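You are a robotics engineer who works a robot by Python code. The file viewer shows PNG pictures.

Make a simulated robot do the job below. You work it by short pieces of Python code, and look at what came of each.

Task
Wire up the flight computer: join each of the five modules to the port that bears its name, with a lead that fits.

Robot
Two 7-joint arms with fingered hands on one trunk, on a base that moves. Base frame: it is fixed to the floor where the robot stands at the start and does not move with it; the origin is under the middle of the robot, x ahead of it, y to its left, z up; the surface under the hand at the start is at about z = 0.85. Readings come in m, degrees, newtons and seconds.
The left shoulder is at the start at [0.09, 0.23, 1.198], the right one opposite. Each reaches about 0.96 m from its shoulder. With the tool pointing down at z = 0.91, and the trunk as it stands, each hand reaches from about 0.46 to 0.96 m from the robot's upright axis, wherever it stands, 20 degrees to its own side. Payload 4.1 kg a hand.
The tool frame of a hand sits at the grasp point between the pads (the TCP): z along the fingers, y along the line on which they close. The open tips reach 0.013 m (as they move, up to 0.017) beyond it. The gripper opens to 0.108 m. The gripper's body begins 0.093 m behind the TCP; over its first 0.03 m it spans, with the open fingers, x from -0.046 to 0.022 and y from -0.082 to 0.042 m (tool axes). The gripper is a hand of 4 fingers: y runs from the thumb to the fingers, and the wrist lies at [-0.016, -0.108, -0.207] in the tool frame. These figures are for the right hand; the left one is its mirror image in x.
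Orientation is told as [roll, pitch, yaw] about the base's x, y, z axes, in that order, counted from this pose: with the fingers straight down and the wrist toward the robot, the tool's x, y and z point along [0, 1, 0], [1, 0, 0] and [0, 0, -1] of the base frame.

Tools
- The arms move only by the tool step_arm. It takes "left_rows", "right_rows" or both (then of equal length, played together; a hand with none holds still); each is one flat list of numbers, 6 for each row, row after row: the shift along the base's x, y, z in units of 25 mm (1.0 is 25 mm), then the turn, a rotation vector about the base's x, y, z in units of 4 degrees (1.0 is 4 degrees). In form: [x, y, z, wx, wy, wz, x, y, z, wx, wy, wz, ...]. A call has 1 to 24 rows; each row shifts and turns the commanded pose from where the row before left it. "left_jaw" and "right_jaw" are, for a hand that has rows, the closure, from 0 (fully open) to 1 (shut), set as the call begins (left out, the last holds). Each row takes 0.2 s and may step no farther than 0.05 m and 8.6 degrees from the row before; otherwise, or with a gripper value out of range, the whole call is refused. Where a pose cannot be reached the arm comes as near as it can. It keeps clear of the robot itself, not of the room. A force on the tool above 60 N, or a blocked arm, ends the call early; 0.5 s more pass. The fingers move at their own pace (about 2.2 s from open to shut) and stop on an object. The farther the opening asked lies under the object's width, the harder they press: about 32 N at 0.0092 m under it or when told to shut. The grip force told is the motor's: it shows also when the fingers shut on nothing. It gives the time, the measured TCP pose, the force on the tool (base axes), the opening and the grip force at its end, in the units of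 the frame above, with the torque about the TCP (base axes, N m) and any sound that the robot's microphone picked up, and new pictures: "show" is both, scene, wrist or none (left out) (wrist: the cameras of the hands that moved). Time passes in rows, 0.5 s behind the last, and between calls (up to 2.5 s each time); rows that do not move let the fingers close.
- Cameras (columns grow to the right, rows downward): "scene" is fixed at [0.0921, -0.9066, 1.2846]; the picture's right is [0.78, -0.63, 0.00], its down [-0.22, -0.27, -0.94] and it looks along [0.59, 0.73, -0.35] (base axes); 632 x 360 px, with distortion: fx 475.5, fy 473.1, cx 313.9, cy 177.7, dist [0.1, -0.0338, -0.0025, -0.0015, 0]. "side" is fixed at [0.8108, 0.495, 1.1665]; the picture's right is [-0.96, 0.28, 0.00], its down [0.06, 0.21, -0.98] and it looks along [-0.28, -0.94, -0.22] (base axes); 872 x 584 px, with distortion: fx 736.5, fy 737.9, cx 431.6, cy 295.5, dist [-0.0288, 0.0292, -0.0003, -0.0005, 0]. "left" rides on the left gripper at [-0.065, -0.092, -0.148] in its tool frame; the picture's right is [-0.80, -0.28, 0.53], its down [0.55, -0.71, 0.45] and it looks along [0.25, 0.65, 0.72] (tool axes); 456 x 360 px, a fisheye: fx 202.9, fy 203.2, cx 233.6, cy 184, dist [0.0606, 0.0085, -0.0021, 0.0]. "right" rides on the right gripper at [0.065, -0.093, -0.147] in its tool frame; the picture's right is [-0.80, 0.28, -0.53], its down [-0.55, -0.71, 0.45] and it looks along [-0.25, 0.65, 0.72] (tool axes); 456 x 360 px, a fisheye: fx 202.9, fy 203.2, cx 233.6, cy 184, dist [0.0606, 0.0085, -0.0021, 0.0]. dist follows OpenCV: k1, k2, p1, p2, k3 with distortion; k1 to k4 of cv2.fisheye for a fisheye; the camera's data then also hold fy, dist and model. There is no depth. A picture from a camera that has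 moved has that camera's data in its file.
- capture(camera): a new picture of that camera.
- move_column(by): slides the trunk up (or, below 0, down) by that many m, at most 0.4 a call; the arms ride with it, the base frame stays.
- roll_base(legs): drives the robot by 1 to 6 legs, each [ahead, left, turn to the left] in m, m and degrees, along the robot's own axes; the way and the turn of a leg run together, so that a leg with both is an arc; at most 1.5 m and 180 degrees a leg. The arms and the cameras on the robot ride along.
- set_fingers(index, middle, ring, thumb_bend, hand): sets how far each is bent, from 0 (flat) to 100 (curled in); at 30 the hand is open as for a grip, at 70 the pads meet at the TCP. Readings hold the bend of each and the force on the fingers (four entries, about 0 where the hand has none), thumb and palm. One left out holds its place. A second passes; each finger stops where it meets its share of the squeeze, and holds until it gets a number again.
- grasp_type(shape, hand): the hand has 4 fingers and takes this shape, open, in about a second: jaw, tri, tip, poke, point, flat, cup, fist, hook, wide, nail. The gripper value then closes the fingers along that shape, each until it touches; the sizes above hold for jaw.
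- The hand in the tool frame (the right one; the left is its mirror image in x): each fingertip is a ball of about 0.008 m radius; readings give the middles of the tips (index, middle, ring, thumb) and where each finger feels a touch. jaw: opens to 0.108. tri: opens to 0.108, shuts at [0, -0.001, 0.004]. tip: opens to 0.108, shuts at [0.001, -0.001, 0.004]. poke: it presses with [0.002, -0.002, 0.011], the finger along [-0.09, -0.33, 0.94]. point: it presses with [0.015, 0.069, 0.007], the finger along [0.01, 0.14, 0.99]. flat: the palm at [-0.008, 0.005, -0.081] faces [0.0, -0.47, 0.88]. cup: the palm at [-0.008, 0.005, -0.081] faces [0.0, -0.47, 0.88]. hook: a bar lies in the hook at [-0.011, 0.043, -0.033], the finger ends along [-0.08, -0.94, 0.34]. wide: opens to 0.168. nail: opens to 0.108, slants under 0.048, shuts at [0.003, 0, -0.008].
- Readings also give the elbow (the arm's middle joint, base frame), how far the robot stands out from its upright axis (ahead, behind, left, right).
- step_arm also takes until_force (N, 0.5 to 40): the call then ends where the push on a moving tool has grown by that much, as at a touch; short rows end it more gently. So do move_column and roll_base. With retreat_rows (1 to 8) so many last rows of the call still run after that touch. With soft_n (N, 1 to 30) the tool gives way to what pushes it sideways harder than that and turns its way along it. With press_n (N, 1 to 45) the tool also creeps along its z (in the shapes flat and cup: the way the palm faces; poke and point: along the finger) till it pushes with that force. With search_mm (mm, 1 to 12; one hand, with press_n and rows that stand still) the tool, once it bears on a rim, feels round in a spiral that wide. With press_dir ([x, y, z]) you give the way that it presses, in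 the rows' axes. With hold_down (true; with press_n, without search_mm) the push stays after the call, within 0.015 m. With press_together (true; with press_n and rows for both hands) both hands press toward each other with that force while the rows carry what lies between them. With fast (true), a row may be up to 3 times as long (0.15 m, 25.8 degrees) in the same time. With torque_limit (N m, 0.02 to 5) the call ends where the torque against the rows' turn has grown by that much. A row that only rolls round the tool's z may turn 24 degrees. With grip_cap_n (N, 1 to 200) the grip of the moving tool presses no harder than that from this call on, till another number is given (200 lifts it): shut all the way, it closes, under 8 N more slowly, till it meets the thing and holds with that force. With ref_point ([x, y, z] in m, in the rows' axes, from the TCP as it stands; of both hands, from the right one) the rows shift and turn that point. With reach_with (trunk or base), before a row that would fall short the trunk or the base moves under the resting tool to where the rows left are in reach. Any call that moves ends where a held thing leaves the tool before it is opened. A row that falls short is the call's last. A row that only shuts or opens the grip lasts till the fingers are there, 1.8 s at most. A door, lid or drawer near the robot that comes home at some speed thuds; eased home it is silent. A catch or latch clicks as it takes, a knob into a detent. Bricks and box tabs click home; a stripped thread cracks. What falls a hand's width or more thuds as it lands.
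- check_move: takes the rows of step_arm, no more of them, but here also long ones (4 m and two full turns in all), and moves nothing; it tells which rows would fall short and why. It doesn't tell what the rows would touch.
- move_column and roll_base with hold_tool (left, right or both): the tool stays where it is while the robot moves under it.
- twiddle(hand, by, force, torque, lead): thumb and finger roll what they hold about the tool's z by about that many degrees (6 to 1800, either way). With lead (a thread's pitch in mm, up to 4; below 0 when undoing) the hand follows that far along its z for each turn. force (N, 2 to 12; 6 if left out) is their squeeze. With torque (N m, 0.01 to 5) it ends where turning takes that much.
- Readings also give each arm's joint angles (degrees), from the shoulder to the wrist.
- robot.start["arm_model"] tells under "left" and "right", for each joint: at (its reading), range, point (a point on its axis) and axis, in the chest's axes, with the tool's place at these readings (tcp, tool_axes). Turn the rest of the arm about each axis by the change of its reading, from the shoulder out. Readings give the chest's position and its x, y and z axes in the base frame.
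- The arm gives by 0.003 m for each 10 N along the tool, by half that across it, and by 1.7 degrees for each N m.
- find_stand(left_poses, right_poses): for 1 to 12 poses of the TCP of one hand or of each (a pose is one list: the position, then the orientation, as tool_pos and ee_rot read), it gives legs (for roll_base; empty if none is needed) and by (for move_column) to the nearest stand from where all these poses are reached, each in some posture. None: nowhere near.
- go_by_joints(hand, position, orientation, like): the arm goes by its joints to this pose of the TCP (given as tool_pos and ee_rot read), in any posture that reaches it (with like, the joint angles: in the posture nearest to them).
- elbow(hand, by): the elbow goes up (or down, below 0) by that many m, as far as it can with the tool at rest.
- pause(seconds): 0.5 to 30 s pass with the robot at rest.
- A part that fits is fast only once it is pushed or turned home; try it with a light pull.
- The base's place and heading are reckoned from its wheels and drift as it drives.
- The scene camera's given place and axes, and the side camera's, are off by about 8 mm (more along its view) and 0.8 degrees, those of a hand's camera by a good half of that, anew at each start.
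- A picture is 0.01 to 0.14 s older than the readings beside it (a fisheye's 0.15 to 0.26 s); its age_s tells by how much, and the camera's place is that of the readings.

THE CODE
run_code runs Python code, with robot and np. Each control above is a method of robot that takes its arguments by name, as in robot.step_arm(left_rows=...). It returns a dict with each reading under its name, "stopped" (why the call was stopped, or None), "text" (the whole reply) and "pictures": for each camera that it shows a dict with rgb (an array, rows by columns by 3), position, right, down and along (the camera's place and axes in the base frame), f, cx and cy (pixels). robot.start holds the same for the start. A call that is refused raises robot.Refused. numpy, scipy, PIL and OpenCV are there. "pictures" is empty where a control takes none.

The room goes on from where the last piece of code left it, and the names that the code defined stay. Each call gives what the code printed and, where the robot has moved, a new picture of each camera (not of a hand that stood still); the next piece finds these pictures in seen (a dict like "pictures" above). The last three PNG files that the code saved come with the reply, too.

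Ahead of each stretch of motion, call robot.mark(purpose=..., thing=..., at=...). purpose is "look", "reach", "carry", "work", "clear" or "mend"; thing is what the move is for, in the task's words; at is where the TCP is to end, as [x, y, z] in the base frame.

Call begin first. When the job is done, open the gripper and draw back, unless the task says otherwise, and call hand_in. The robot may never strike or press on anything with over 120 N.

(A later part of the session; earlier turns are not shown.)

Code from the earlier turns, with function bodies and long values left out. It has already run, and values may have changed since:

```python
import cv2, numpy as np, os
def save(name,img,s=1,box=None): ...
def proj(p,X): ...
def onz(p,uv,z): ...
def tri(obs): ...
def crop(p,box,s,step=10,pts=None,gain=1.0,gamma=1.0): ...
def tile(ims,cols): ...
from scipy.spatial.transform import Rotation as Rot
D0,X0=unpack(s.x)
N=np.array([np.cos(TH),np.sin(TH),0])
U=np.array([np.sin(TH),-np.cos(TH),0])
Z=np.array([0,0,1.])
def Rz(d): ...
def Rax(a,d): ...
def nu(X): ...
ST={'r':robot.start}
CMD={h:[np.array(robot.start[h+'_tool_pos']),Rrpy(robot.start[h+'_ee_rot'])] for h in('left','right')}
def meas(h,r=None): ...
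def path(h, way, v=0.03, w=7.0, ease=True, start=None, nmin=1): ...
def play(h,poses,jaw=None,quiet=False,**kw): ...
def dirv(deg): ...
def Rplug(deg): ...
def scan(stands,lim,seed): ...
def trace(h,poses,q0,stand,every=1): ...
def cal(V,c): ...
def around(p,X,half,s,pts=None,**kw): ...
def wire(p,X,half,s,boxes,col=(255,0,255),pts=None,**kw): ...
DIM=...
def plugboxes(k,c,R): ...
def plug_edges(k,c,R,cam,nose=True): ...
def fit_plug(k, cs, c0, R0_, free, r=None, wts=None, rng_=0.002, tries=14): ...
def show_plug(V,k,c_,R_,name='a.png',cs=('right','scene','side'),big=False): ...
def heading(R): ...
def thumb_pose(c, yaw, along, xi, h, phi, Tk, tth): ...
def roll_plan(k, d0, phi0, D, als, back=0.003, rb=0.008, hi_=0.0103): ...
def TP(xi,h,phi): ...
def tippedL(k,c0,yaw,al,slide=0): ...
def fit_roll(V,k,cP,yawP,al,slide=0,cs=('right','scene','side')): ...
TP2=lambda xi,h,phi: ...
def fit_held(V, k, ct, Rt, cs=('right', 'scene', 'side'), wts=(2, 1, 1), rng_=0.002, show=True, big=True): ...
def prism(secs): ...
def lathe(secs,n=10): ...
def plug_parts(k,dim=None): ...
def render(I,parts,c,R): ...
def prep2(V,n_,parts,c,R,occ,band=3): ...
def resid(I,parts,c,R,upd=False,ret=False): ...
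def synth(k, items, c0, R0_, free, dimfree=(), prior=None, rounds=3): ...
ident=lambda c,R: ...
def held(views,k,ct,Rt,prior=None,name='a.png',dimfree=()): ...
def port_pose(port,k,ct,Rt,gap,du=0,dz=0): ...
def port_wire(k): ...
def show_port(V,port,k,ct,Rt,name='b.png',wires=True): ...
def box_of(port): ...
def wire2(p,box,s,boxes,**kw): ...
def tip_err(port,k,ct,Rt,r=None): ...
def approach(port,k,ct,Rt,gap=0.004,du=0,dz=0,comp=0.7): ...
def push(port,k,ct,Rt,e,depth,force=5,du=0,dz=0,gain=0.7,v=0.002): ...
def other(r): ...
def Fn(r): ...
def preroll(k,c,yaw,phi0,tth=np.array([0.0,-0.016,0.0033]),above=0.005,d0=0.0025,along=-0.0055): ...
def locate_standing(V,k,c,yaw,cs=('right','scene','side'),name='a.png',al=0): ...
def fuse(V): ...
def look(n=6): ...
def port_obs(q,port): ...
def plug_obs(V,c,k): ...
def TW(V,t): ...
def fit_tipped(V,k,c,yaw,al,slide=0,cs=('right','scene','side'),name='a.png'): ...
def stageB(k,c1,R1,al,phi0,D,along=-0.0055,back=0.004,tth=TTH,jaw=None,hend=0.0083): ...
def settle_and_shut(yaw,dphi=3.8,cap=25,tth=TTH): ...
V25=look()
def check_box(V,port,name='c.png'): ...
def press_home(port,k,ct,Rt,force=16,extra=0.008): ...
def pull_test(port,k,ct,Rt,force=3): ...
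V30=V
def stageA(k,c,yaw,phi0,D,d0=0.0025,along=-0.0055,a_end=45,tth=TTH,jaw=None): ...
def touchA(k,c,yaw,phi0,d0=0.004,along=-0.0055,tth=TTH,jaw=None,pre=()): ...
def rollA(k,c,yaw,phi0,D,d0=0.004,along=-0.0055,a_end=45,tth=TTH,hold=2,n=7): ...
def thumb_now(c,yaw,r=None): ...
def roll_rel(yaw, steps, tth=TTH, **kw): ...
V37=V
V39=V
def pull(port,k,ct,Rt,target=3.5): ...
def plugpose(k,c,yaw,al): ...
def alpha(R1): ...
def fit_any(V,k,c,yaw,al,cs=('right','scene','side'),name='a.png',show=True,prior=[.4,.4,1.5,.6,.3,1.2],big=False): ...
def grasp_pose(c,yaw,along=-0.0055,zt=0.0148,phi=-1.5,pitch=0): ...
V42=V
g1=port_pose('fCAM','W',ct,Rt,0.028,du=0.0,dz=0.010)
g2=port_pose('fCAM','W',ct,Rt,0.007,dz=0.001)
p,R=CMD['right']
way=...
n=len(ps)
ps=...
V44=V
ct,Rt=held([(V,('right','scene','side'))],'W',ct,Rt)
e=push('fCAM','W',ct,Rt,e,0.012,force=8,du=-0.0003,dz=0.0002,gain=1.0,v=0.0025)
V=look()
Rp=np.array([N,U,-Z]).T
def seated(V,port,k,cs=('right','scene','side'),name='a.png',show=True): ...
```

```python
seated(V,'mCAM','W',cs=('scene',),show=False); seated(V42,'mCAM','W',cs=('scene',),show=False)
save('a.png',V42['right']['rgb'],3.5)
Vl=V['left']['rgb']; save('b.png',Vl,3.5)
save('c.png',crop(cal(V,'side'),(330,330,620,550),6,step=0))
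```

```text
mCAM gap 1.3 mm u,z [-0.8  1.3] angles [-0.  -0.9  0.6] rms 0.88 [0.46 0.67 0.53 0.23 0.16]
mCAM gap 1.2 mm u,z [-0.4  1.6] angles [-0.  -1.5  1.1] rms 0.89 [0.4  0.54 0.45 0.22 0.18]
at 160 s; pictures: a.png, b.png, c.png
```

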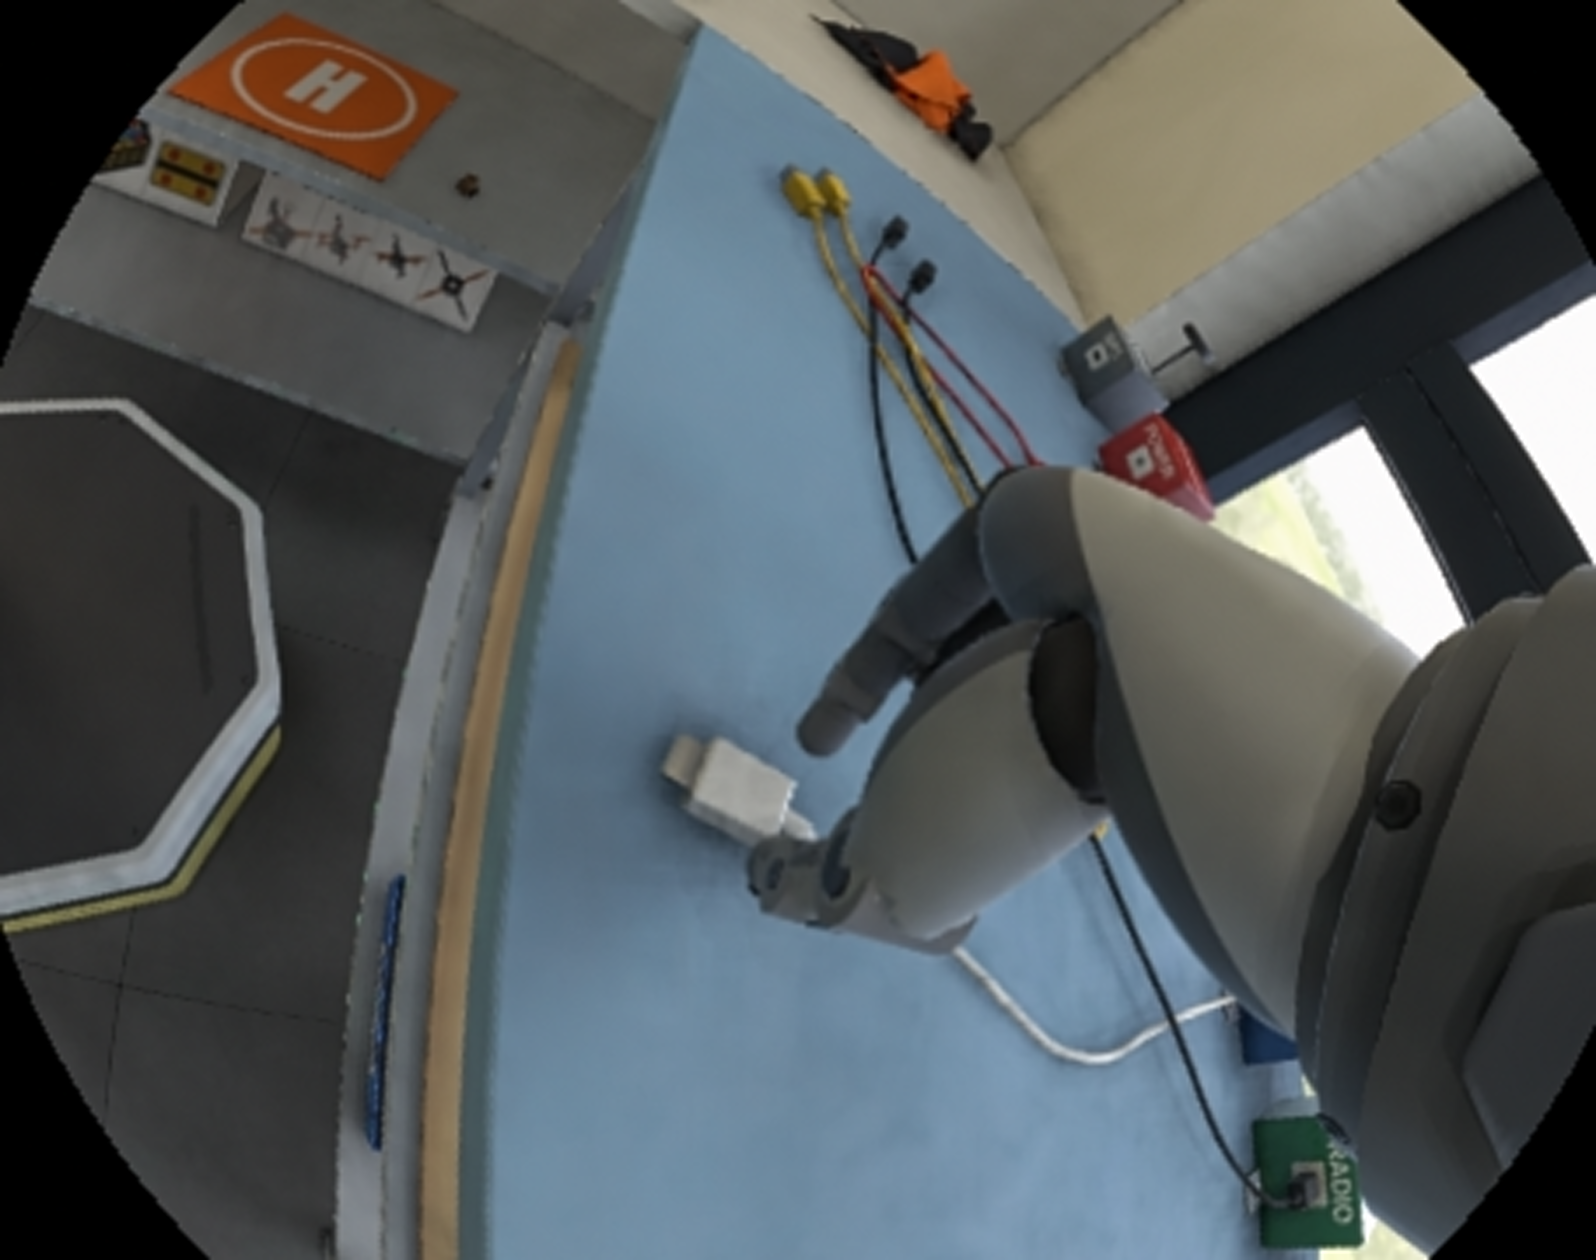

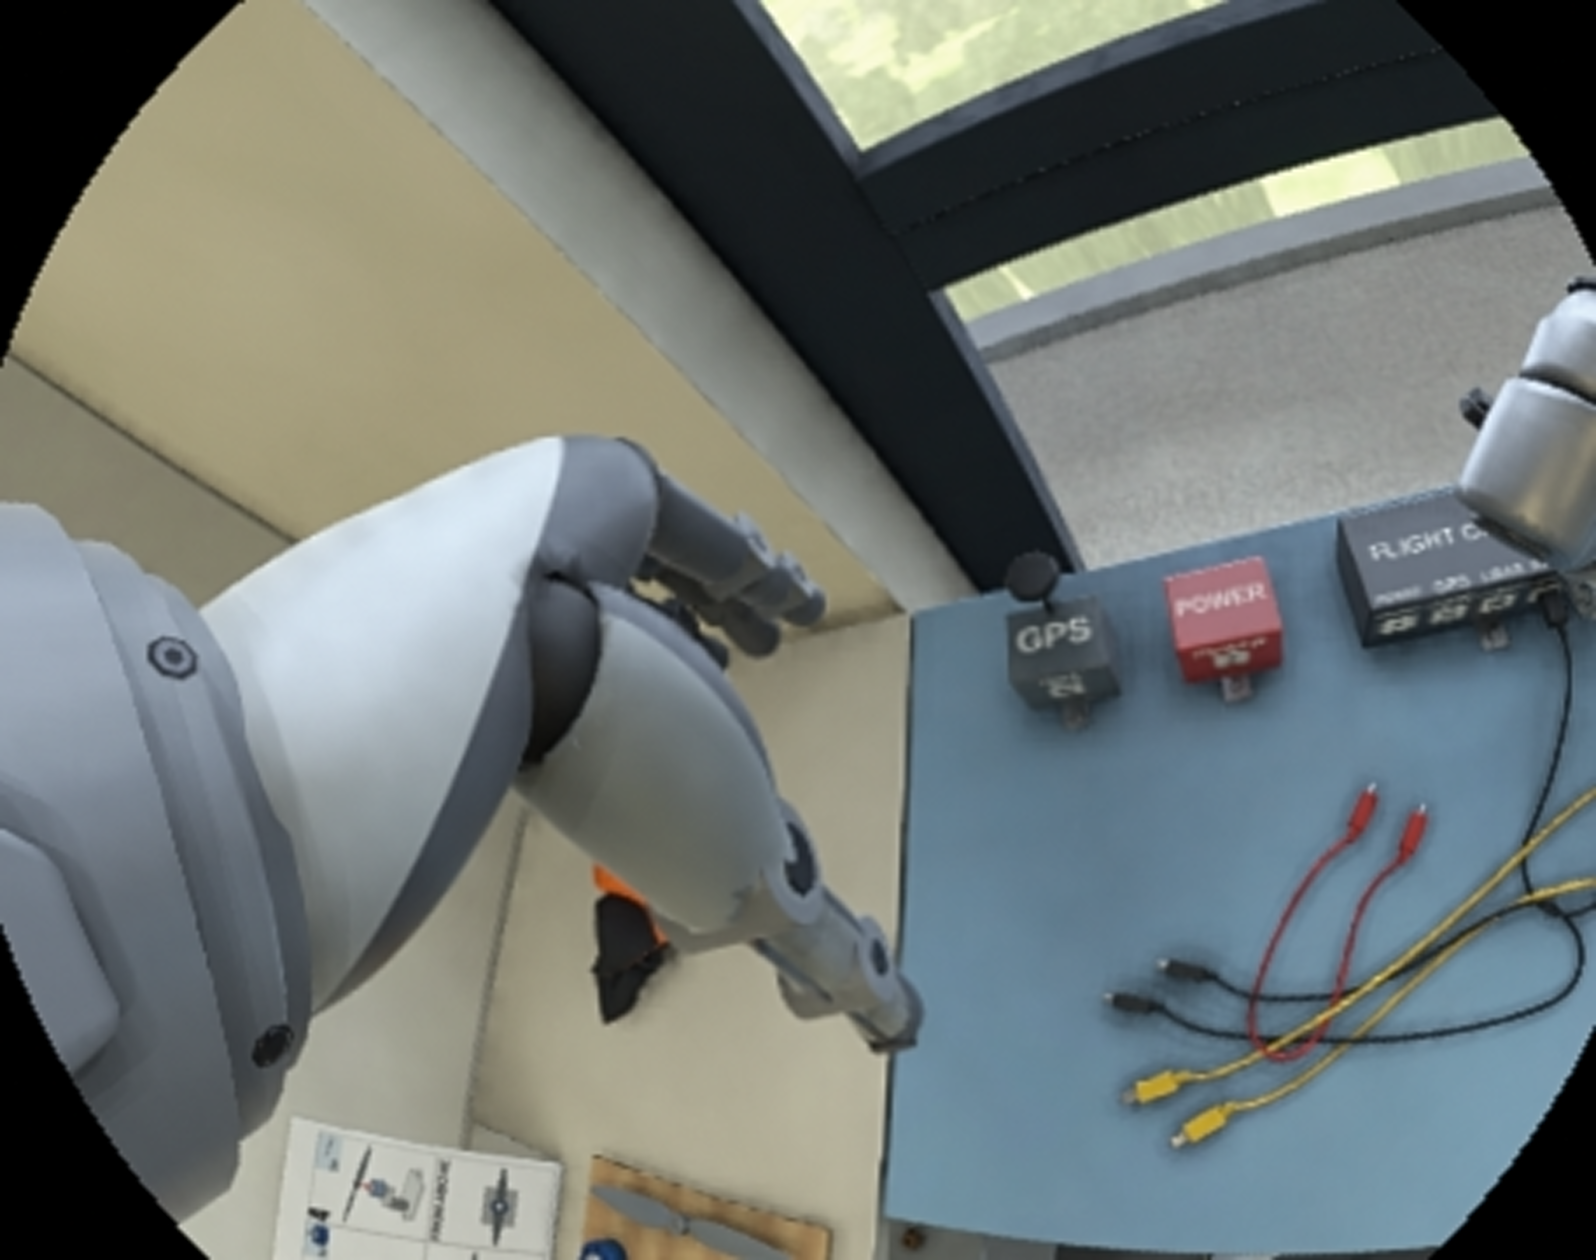

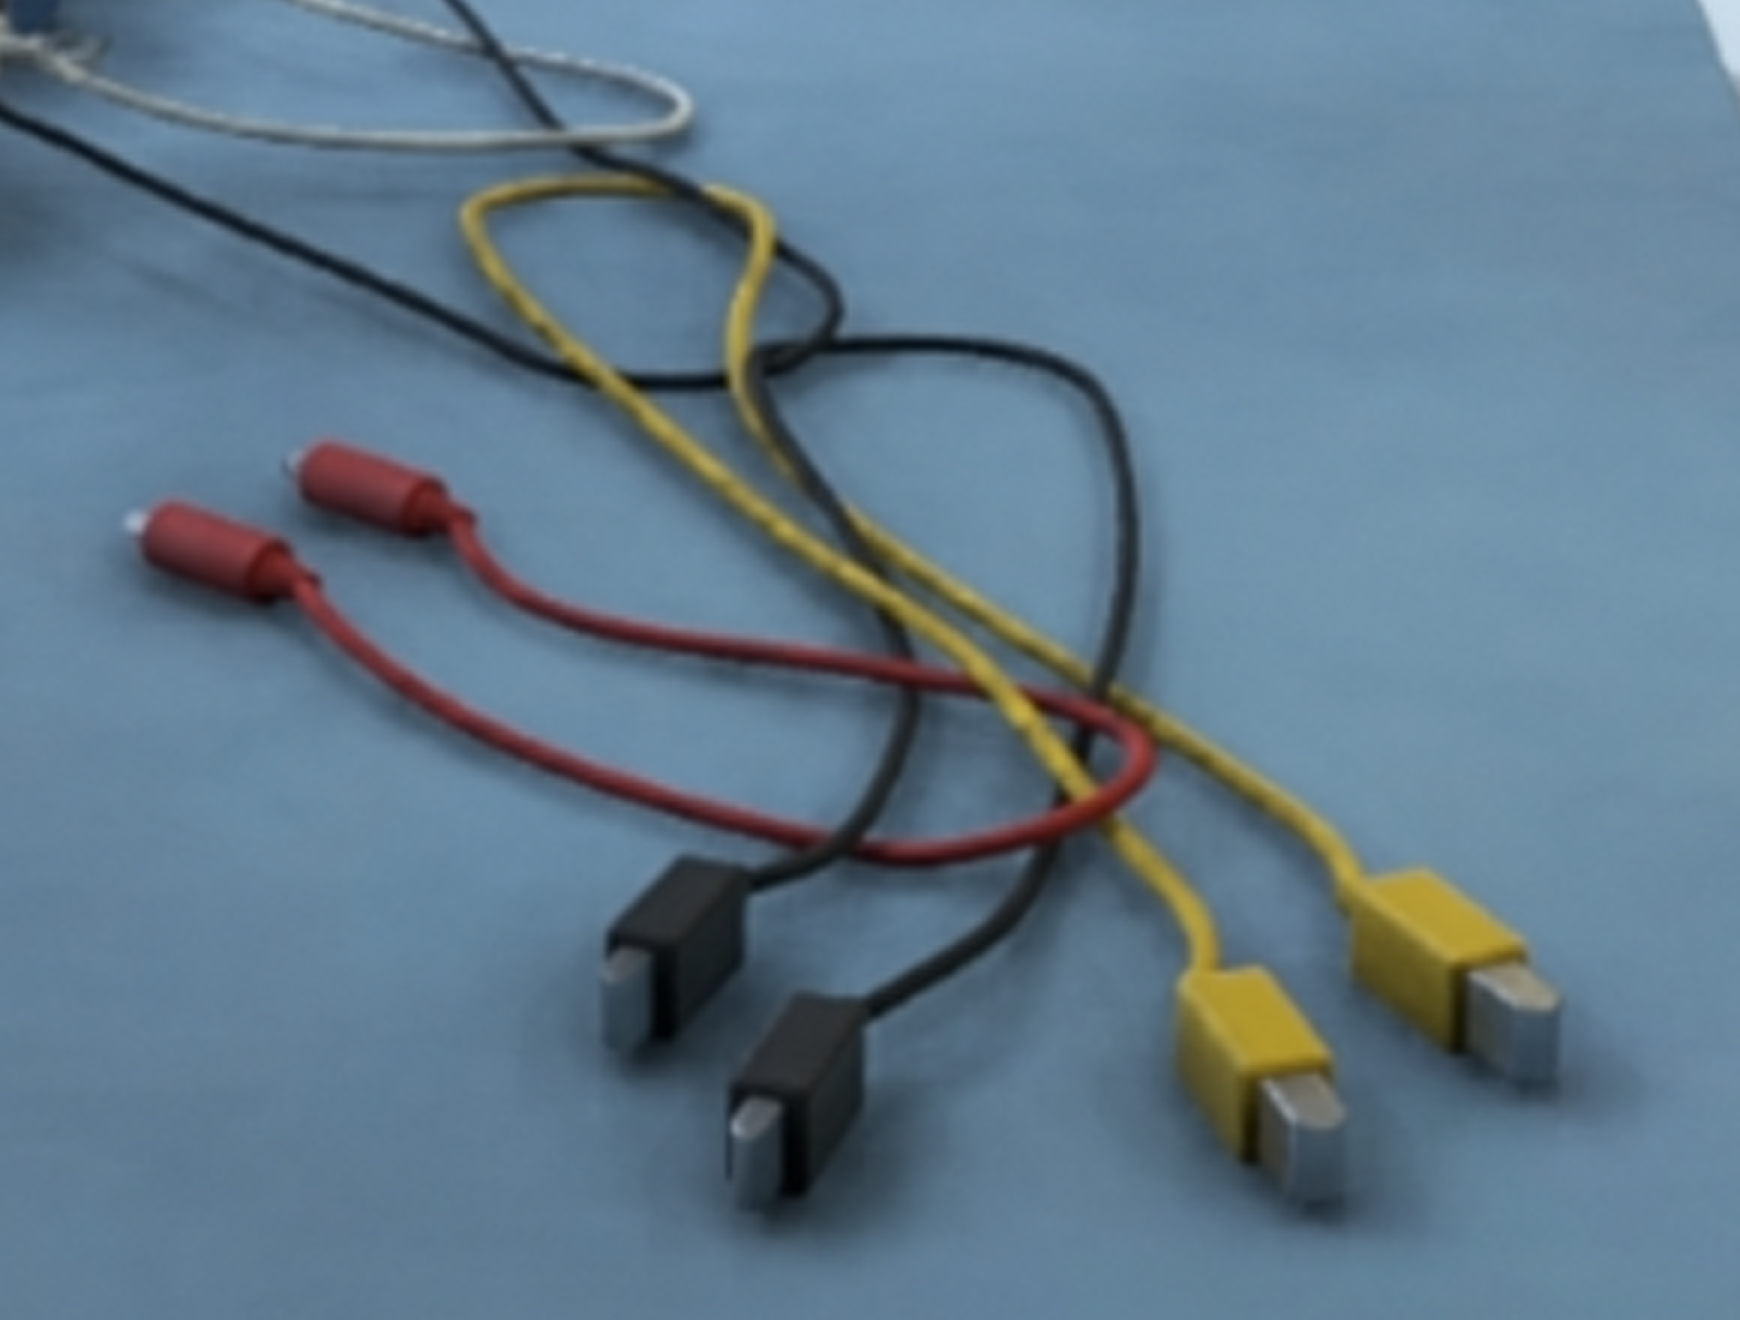

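```python
q=cal(V42,'right'); pts=np.array([[125,400],[262,510],[281,700],[165,878]])/3.5-0.36
for z in (0.15,0.2,0.25,0.3,0.35):
    P=np.array([onz(q,uv,z) for uv in pts]); print(z,np.round(P[:,:2],3).tolist(),np.round(np.hypot(P[:,0],P[:,1]),3))
qs=cal(V42,'side'); qc=cal(V42,'scene')
save('a.png',tile([crop(qs,(290,200,390,300),7),crop(qc,(560,260,632,360),7)],2))
ims=[]
for k_ in ('V23','V24','V25','V30'):
    ims.append(cv2.resize(globals()[k_]['right']['rgb'],None,fx=2,fy=2,interpolation=cv2.INTER_CUBIC))
save('b.png',tile(ims,2))
cA1,RA1,_=fit_any(V,'A',np.array([0.637,-0.072]),57,0,cs=('left','scene','side'),show=False)
cA2,RA2,_=fit_any(V,'A',np.array([0.632,-0.025]),57,0,cs=('left','scene','side'),show=False)
cY1,RY1,_=fit_any(V,'Y',np.array([0.567,-0.008]),85,0,cs=('left','scene','side'),show=False)
cY2,RY2,_=fit_any(V,'Y',np.array([0.528,-0.028]),85,0,cs=('left','scene','side'),show=False)
bx=plugboxes('A',cA1,RA1)+plugboxes('A',cA2,RA2)+plugboxes('Y',cY1,RY1)+plugboxes('Y',cY2,RY2); mid=(cA1+cY2+cA2+cY1)/4
save('c.png',tile([wire(cal(V,'left'),mid,30,10,bx,step=0),wire(cal(V,'scene'),mid,40,7.5,bx,step=0),wire(cal(V,'side'),mid,100,3,bx,step=0)],3))
```

```text
0.15 [[0.099, 0.343], [0.279, 0.164], [0.274, -0.09], [0.111, -0.26]] [0.357 0.324 0.289 0.283]
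0.2 [[0.105, 0.302], [0.275, 0.133], [0.27, -0.107], [0.117, -0.267]] [0.319 0.305 0.291 0.291]
0.25 [[0.111, 0.26], [0.271, 0.102], [0.267, -0.123], [0.122, -0.274]] [0.283 0.289 0.294 0.3  ]
0.3 [[0.117, 0.219], [0.267, 0.07], [0.263, -0.14], [0.128, -0.281]] [0.248 0.276 0.298 0.309]
0.35 [[0.124, 0.177], [0.263, 0.039], [0.259, -0.157], [0.133, -0.288]] [0.216 0.265 0.303 0.317]
centre [ 0.6325 -0.0729  0.8574] h 6.7 (on table 8.2) yaw 47.6 alpha 2.7 pitch 3.0 rms 0.67 tips in plug [[-302.5, 31.1, 319.5], [-274.1, 29.4, 309.4]]
centre [ 0.627  -0.029   0.8581] h 7.5 (on table 8.0) yaw 51.5 alpha 0.4 pitch 1.0 rms 0.55 tips in plug [[-355.7, 33.1, 328.2], [-326.7, 32.0, 320.2]]
centre [ 0.5629 -0.0199  0.8565] h 5.9 (on table 8.4) yaw 84.8 alpha -3.3 pitch -0.5 rms 0.85 tips in plug [[-481.4, 34.8, 141.4], [-452.7, 34.9, 150.7]]
centre [ 0.5241 -0.0391  0.8567] h 6.1 (on table 8.2) yaw 94.8 alpha -1.8 pitch 0.6 rms 0.89 tips in plug [[-482.4, 38.9, 96.5], [-455.8, 38.4, 110.6]]
at 160 s; pictures: a.png, b.png, c.png
```

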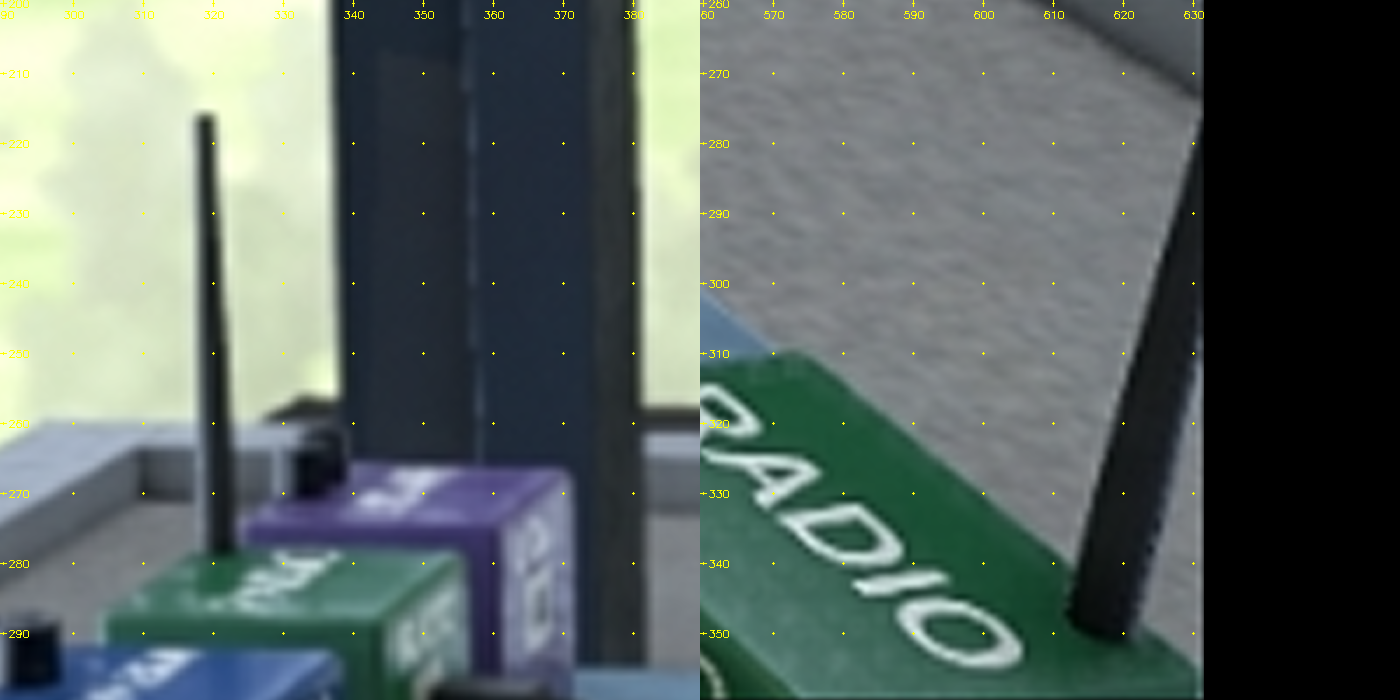

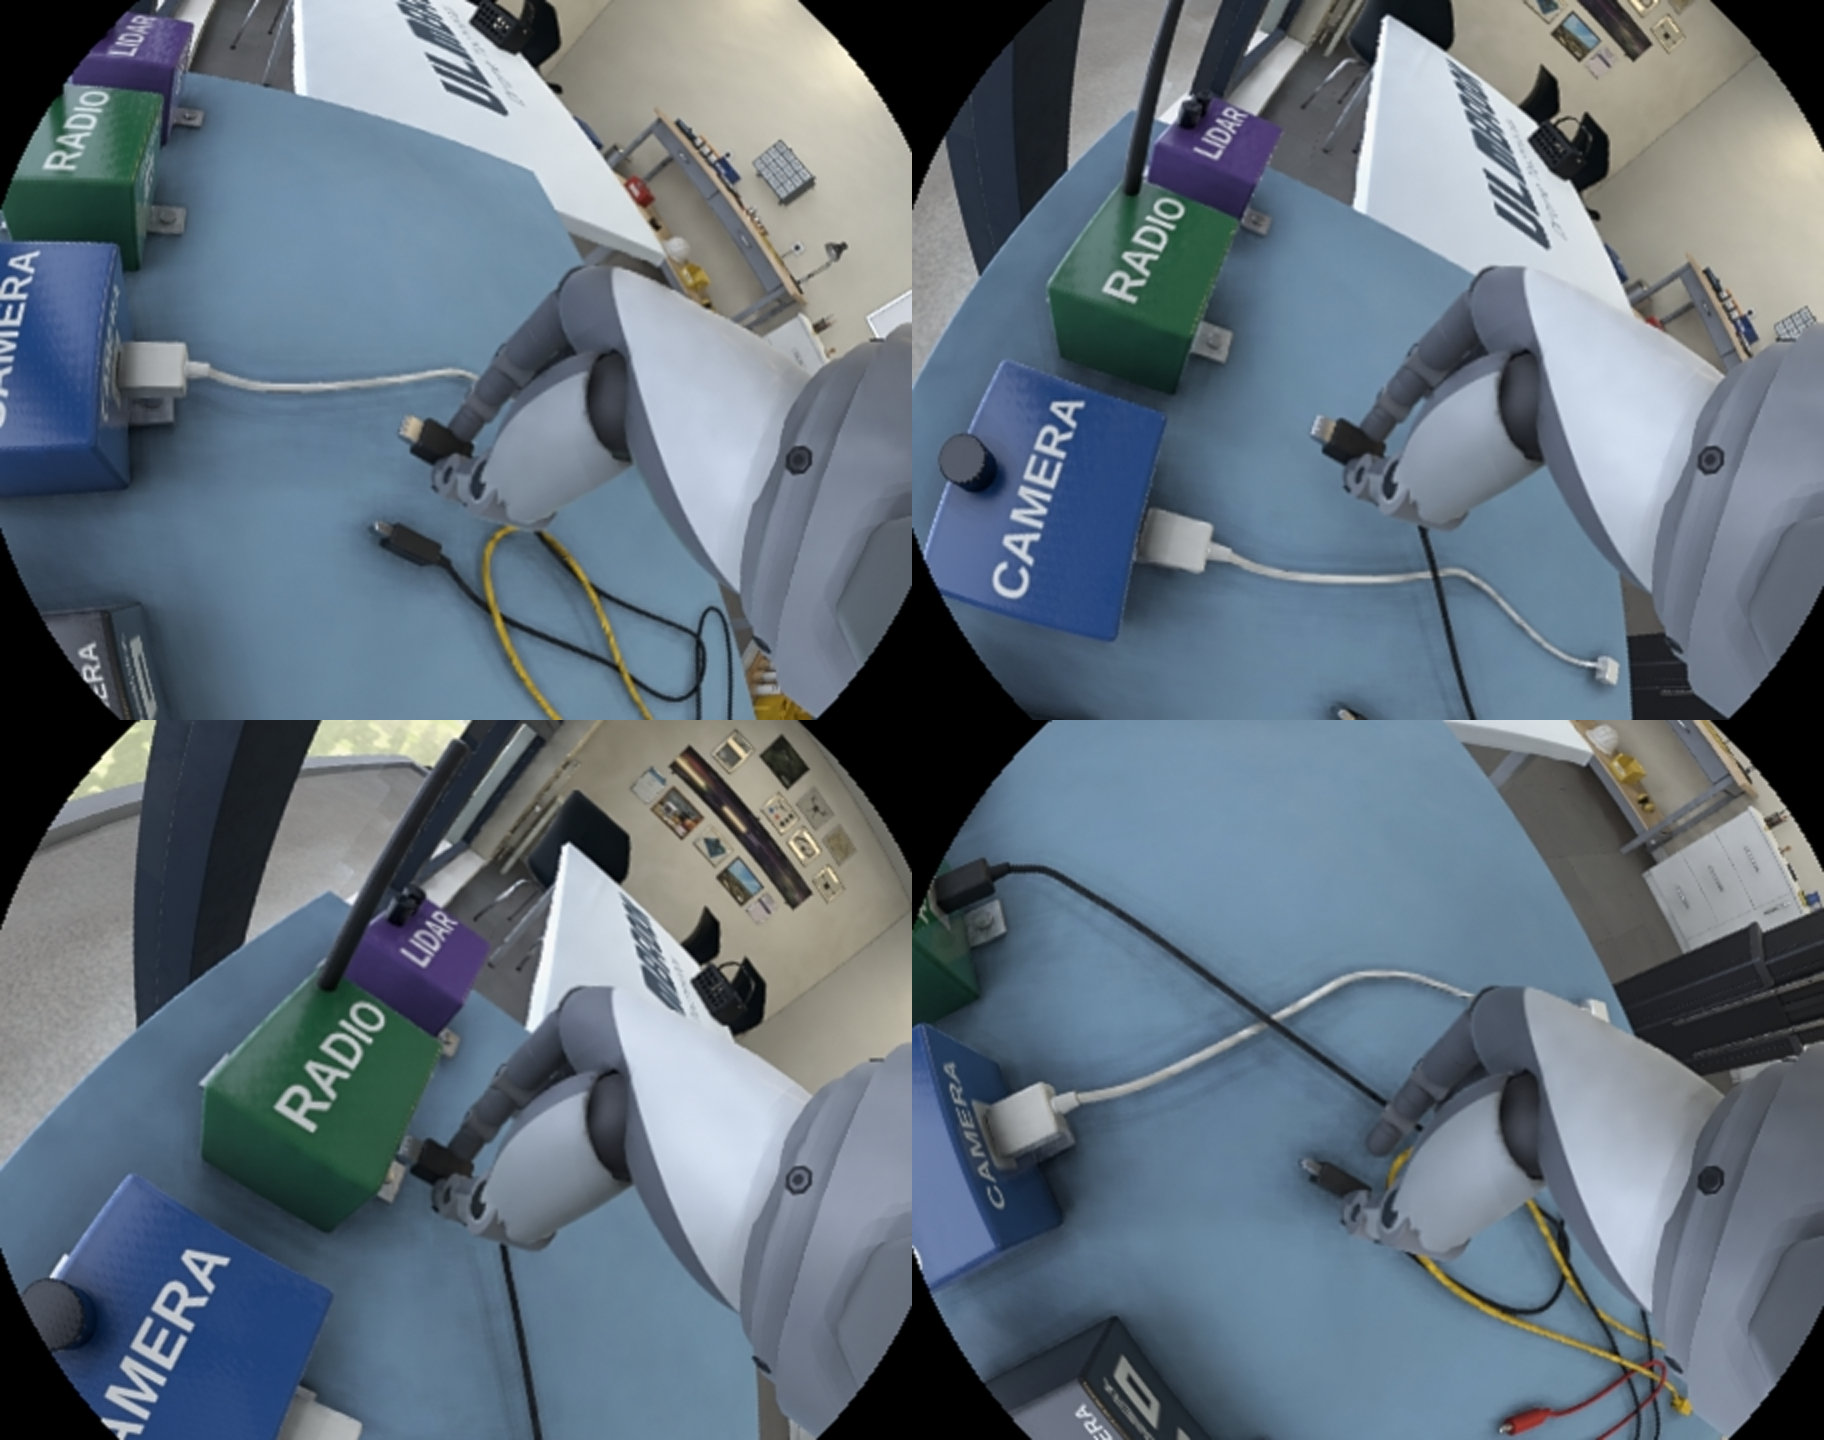

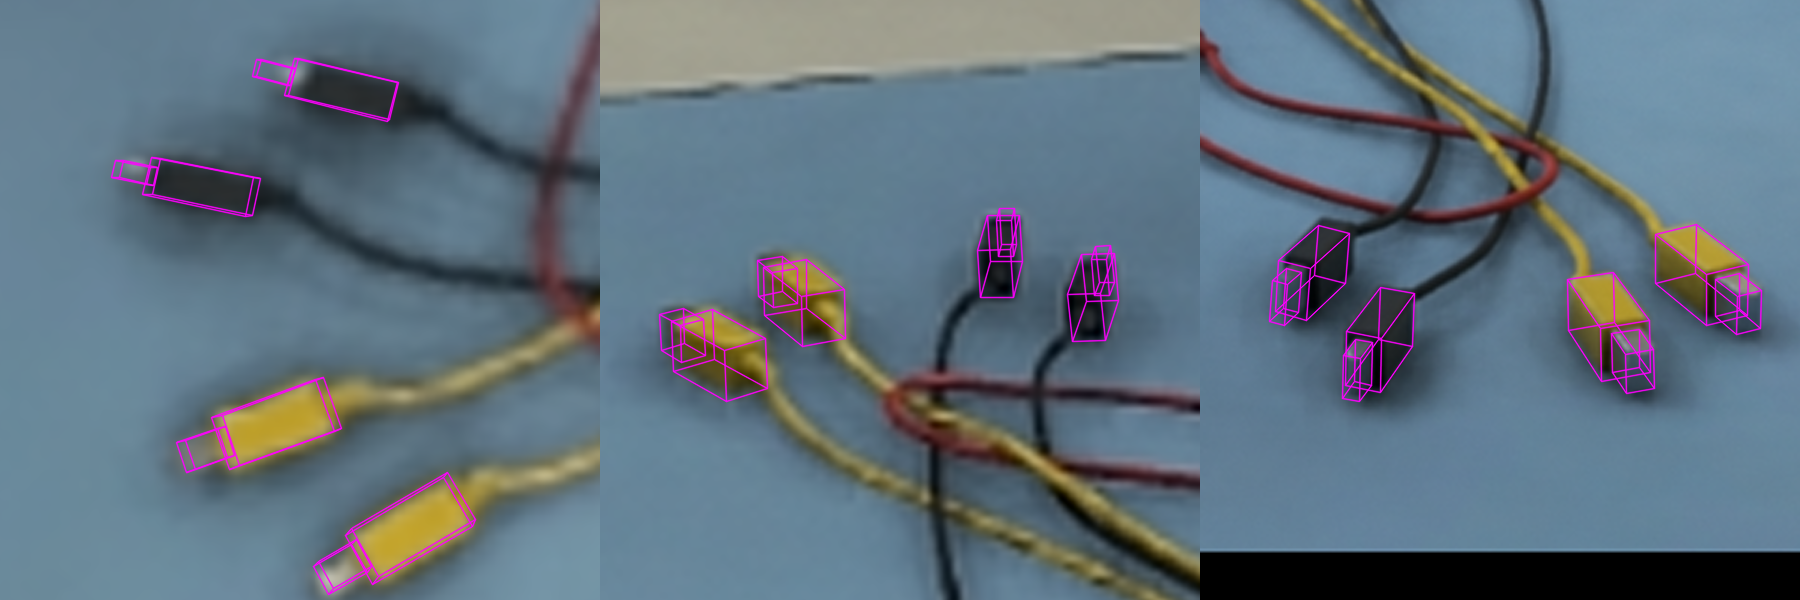

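```python
q25=cal(V25,'right')
Ab=tri([(q25,(164,132.5)),(qs,(321.3,278.5)),(qc,(617,350))]); At=tri([(q25,(229.5,11)),(qs,(318.8,216))])
print(Ab,At); Ab=Ab[0] if isinstance(Ab,tuple) else Ab; At=At[0] if isinstance(At,tuple) else At
print(nu(Ab),nu(At))
# hand camera housing, from the side pictures of V39 and V44
for VV,uvs in ((V39,[(228,232),(238,219),(240,245),(251,232)]),(V44,[(238,228),(247,216),(250,241),(259,228)])):
    q=cal(VV,'side'); p,R=meas('right',VV['r']); cam=VV['right']['position']; print('cam',nu(cam),proj(q,cam),'mm/px',np.linalg.norm(cam-q['position'])/q['f']*1000)
save('a.png',tile([around(cal(V39,'side'),V39['right']['position'],60,6),around(cal(V42,'side'),V42['right']['position'],60,6),around(cal(V42,'scene'),V42['right']['position'],60,6),around(cal(V30,'scene'),V30['right']['position'],60,6)],2))
ct0=np.array([0.0055,0,0.007]); Rt0=Rot.from_euler('xyz',[3,0,0],degrees=True).as_matrix()
TG={}
for nm,k,c,yw in (('A1','A',cA1,50),('A2','A',cA2,53),('Y1','Y',cY1,85),('Y2','Y',cY2,93)):
    TG[nm+'a']=preroll(k,c,yw,21); TG[nm+'b']=grasp_pose(c,yw,phi=-6)
TG['R1']=grasp_pose(X0['R1'],-58); TG['R2']=grasp_pose(X0['R2'],-58)
for port,k in (('fGPS','A'),('fLID','Y'),('fPOW','R'),('mPOW','R'),('mGPS','A'),('mLID','Y')):
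    TG[port]=port_pose(port,k,ct0,Rt0,-0.014)
stands=[(x,y,hd,dz) for x in (0,0.04,0.07) for y in (-0.04,0,0.05) for hd in (15,25,35,45) for dz in (0.04,0.12)]
import time; t0=time.time()
sc,qq=scan(stands,None,np.array([55,60,-75,70,-115,80,-70.]))
print(time.time()-t0); print(list(TG))
for i in np.argsort(-sc.min(1))[:16]: print(stands[i],np.round(sc[i]).astype(int).tolist())
```

```text
(array([ 0.6269, -0.7736,  0.9147]), [array([ 0.3, -0.4]), array([0.1, 0.4]), array([ 0. , -0.4])]) (array([ 0.6248, -0.7931,  1.0222]), [array([ 0.1, -0.5]), array([0.1, 0.2])])
[0.8944 0.4376 0.9147] [0.9007 0.4561 1.0222]
cam [0.8611 0.0273 1.0362] [246.9343 244.1985] mm/px 1.2070124564965685
cam [0.8671 0.0711 1.0351] [255.7855 239.8611] mm/px 1.264929993480406
1.815119981765747
['A1a', 'A1b', 'A2a', 'A2b', 'Y1a', 'Y1b', 'Y2a', 'Y2b', 'R1', 'R2', 'fGPS', 'fLID', 'fPOW', 'mPOW', 'mGPS', 'mLID']
(0.04, -0.04, 35, 0.12) [36, 24, 38, 25, 28, 14, 20, 6, 25, 27, 28, 30, 26, 21, 11, 45]
(0.07, -0.04, 35, 0.12) [31, 23, 33, 23, 23, 13, 16, 6, 27, 29, 28, 31, 26, 21, 15, 44]
(0.07, 0, 25, 0.12) [35, 24, 37, 25, 27, 13, 19, 6, 24, 25, 26, 28, 24, 20, 14, 47]
(0.07, -0.04, 25, 0.04) [32, 23, 35, 24, 25, 12, 17, 3, 19, 20, 18, 19, 18, 15, 8, 33]
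(0.04, 0, 25, 0.04) [36, 23, 37, 24, 26, 10, 19, 3, 18, 19, 20, 21, 19, 16, 3, 40]
(0.04, -0.04, 45, 0.12) [31, 23, 32, 23, 22, 9, 15, 3, 31, 35, 36, 41, 32, 23, 17, 37]
(0.04, 0, 35, 0.12) [35, 24, 35, 24, 25, 8, 18, 3, 26, 28, 30, 33, 27, 22, 15, 43]
(0.07, -0.04, 45, 0.12) [26, 20, 27, 21, 17, 7, 10, 3, 33, 38, 38, 43, 33, 24, 18, 32]
(0.07, 0, 35, 0.12) [29, 22, 30, 22, 20, 8, 13, 3, 27, 30, 31, 35, 28, 22, 17, 48]
(0.07, 0.05, 25, 0.12) [33, 24, 34, 24, 24, 6, 17, 3, 24, 26, 28, 31, 26, 22, 16, 33]
(0, -0.04, 45, 0.12) [38, 26, 39, 25, 28, 10, 21, 3, 28, 31, 34, 38, 30, 23, -2, 40]
(0.07, -0.04, 25, 0.12) [37, 25, 40, 26, 30, 19, 22, 11, 23, 25, 24, 26, 23, 19, -2, 43]
(0.04, 0.05, 25, 0.12) [39, 26, 39, 26, 29, 6, 22, 3, 23, 25, 28, 30, 26, 21, -5, 23]
(0.07, 0, 15, 0.04) [37, 26, 37, 27, 29, 14, 21, 5, 18, 19, 19, 20, 18, 15, -7, 42]
(0.04, 0, 45, 0.12) [30, 21, 30, 22, 20, 4, 13, -7, 33, 37, 40, 44, 35, 25, 18, 32]
(0, 0, 35, 0.04) [37, 23, 37, 23, 27, 8, 19, -8, 18, 20, 23, 25, 21, 16, -3, 43]
at 160 s; pictures: a.png
```

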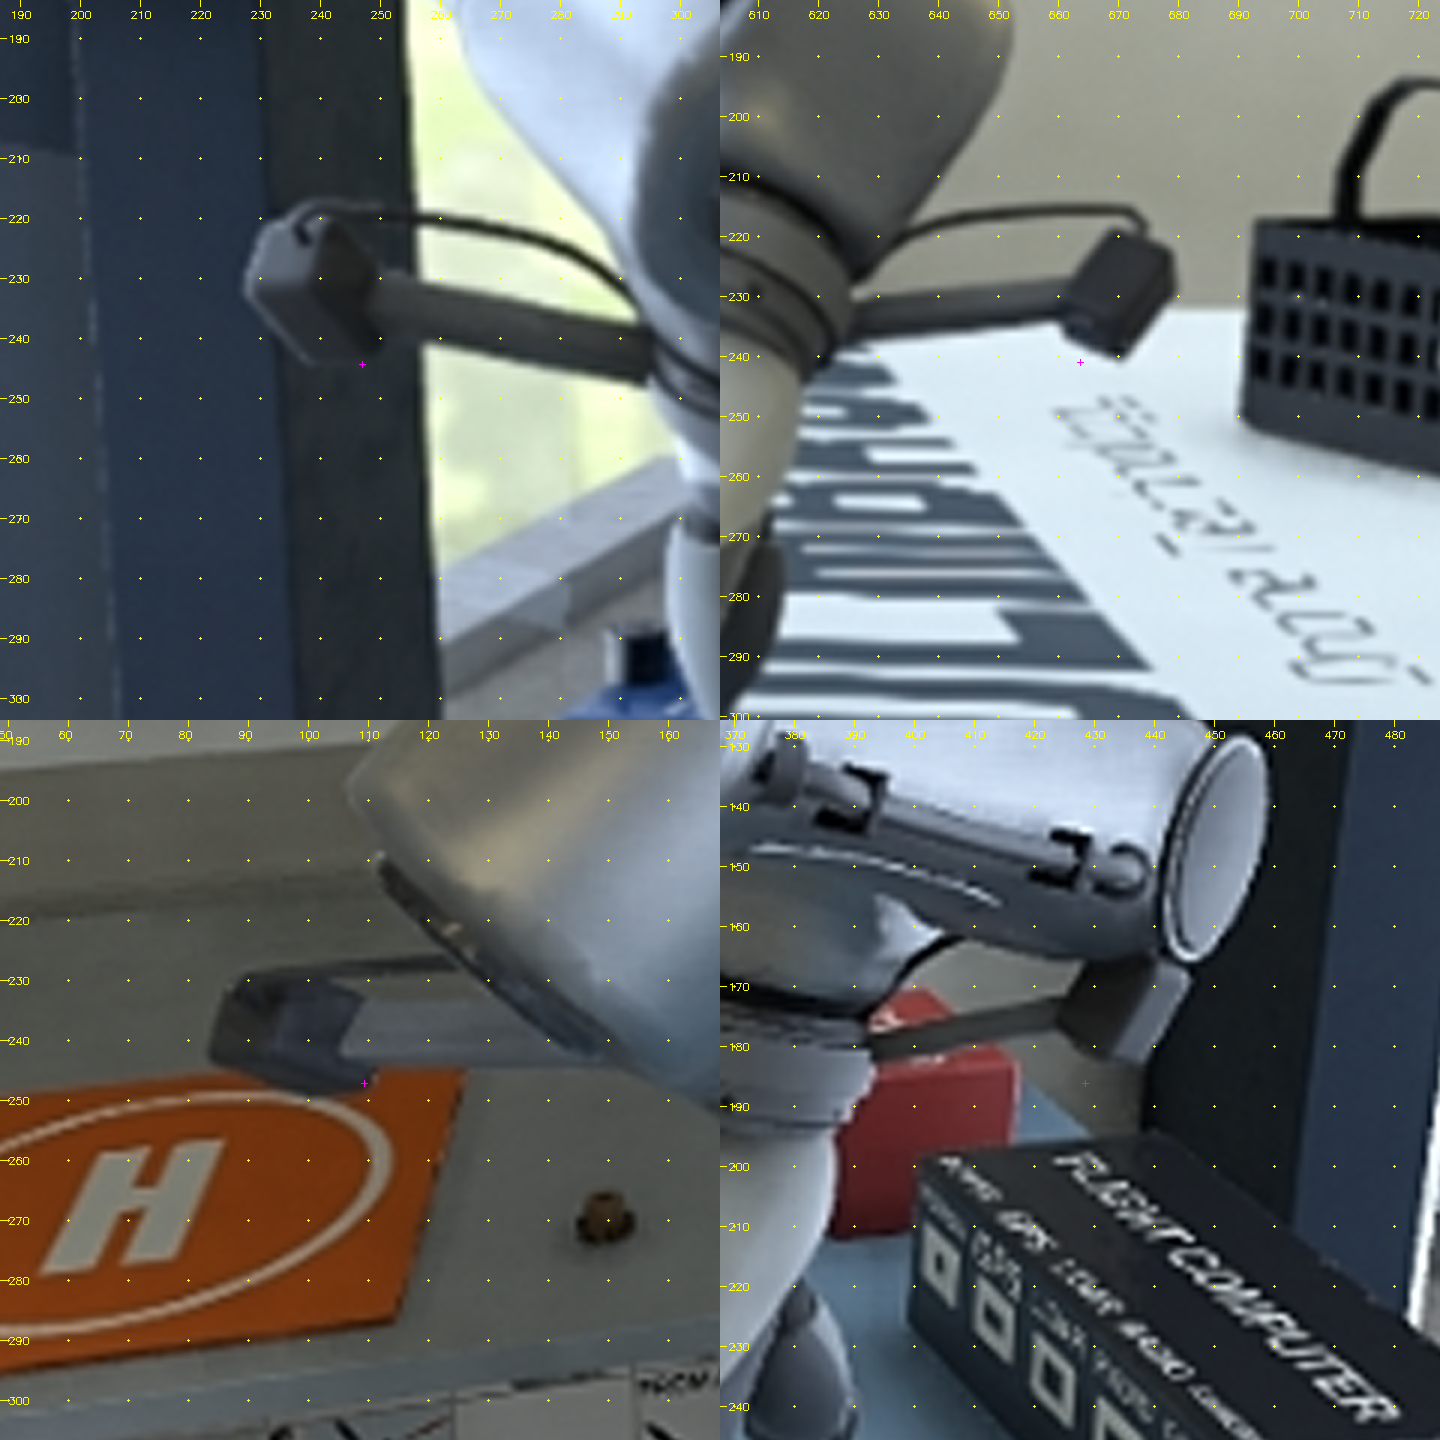

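```python
PL0={}
for nm,k,c in (('A1','A',cA1),('A2','A',cA2),('Y1','Y',cY1),('Y2','Y',cY2)):
    yw={'A1':48,'A2':52,'Y1':85,'Y2':94}[nm]
    c_,R_,al_=fit_any(V,k,c+np.array([0,0.003,0]),yw,0,cs=('scene','side'),show=False); PL0[nm]=(c_,R_)
bx=sum([plugboxes(nm[0],*PL0[nm]) for nm in PL0],[])
save('c.png',tile([wire(cal(V,'left'),mid,30,10,bx,step=0),wire(cal(V,'scene'),mid,40,7.5,bx,step=0),wire(cal(V,'side'),mid,100,3,bx,step=0)],3))
for pit in (0,-10):
    g=grasp_pose(cY2,93,phi=-6,pitch=pit); TG['Y2b%d'%pit]=g
    g=grasp_pose(cY1,85,phi=-6,pitch=pit); TG['Y1b%d'%pit]=g
stands=[(0.05,-0.02,30,0.12),(0.06,-0.02,30,0.12),(0.055,-0.035,32,0.12),(0.06,-0.03,28,0.12),(0.06,-0.03,30,0.12),(0.06,-0.03,30,0.09)]
sc,qq=scan(stands,None,np.array([55,60,-75,70,-115,80,-70.])); print(list(TG))
for i in range(len(stands)): print(stands[i],np.round(sc[i]).astype(int).tolist())
for j,k_ in enumerate(TG): print(k_,np.round(qq[4,j]))
```

```text
centre [ 0.6298 -0.0751  0.8582] h 7.6 (on table 8.1) yaw 48.2 alpha 0.9 pitch -0.2 rms 0.59 tips in plug [[-304.2, 23.4, 315.7], [-275.7, 22.9, 305.9]]
centre [ 0.6265 -0.0297  0.8581] h 7.4 (on table 8.1) yaw 52.5 alpha -0.9 pitch 0.0 rms 0.58 tips in plug [[-361.2, 34.7, 321.0], [-332.1, 33.8, 313.5]]
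centre [ 0.5634 -0.0187  0.8573] h 6.7 (on table 8.4) yaw 84.4 alpha -3.5 pitch 0.2 rms 0.89 tips in plug [[-481.1, 41.0, 144.1], [-452.4, 40.8, 153.2]]
centre [ 0.5242 -0.0391  0.857 ] h 6.4 (on table 8.5) yaw 95.6 alpha -3.9 pitch 1.3 rms 0.91 tips in plug [[-483.2, 47.3, 88.2], [-456.8, 47.0, 102.7]]
['A1a', 'A1b', 'A2a', 'A2b', 'Y1a', 'Y1b', 'Y2a', 'Y2b', 'R1', 'R2', 'fGPS', 'fLID', 'fPOW', 'mPOW', 'mGPS', 'mLID', 'Y2b0', 'Y1b0', 'Y2b-10', 'Y1b-10']
(0.05, -0.02, 30, 0.12) [36, 25, 38, 25, 28, 14, 21, 5, 24, 26, 27, 29, 25, 20, 8, 46, 5, 14, -5, 3]
(0.06, -0.02, 30, 0.12) [35, 24, 36, 25, 26, 14, 19, 6, 24, 26, 27, 29, 25, 21, 14, 45, 6, 14, -4, 3]
(0.055, -0.035, 32, 0.12) [35, 24, 37, 25, 27, 15, 20, 7, 25, 27, 27, 29, 25, 20, 13, 44, 7, 15, 3, 4]
(0.06, -0.03, 28, 0.12) [37, 25, 38, 26, 28, 16, 21, 8, 24, 26, 25, 27, 24, 20, 7, 44, 8, 16, 3, 5]
(0.06, -0.03, 30, 0.12) [35, 24, 37, 25, 27, 16, 20, 8, 24, 26, 26, 28, 24, 20, 13, 44, 8, 16, 3, 4]
(0.06, -0.03, 30, 0.09) [33, 23, 35, 24, 25, 12, 17, 4, 23, 24, 24, 26, 22, 19, 12, 40, 4, 12, 3, 6]
A1a [  58.   74.  -82.  109. -116.   73.  -55.]
A1b [  77.   54. -111.  113. -128.   91.  -22.]
A2a [  62.   68.  -85.  107. -116.   74.  -54.]
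A2b [  81.   47. -112.  110. -125.   90.  -22.]
Y1a [  61.   67.  -84.  117. -123.   72.  -74.]
Y1b [  77.   49. -113.  128. -148.   93.  -33.]
Y2a [  58.   69.  -83.  124. -128.   72.  -77.]
Y2b [  75.   48. -116.  136. -156.   97.  -33.]
R1 [ 54.  75. -88.  80. -78.  91.  11.]
R2 [ 49.  79. -85.  88. -80.  89.  13.]
fGPS [ 54.  84. -88.  77. -98.  89. -28.]
fLID [ 48.  89. -85.  80. -99.  87. -29.]
fPOW [ 58.  80. -92.  74. -96.  91. -26.]
mPOW [ 68.  63. -98.  58. -90.  95. -27.]
mGPS [ 71.  37. -92.  18. -96. 102. -41.]
mLID [ -4. 103. -87.  57. -61.  36. -77.]
Y2b0 [  75.   48. -116.  136. -156.   97.  -33.]
Y1b0 [  77.   49. -113.  128. -148.   93.  -33.]
Y2b-10 [  91.   29. -143.  137. -161.   90.    5.]
Y1b-10 [  72.   54. -111.  133. -160.   91.  -29.]
at 160 s; pictures: c.png
```

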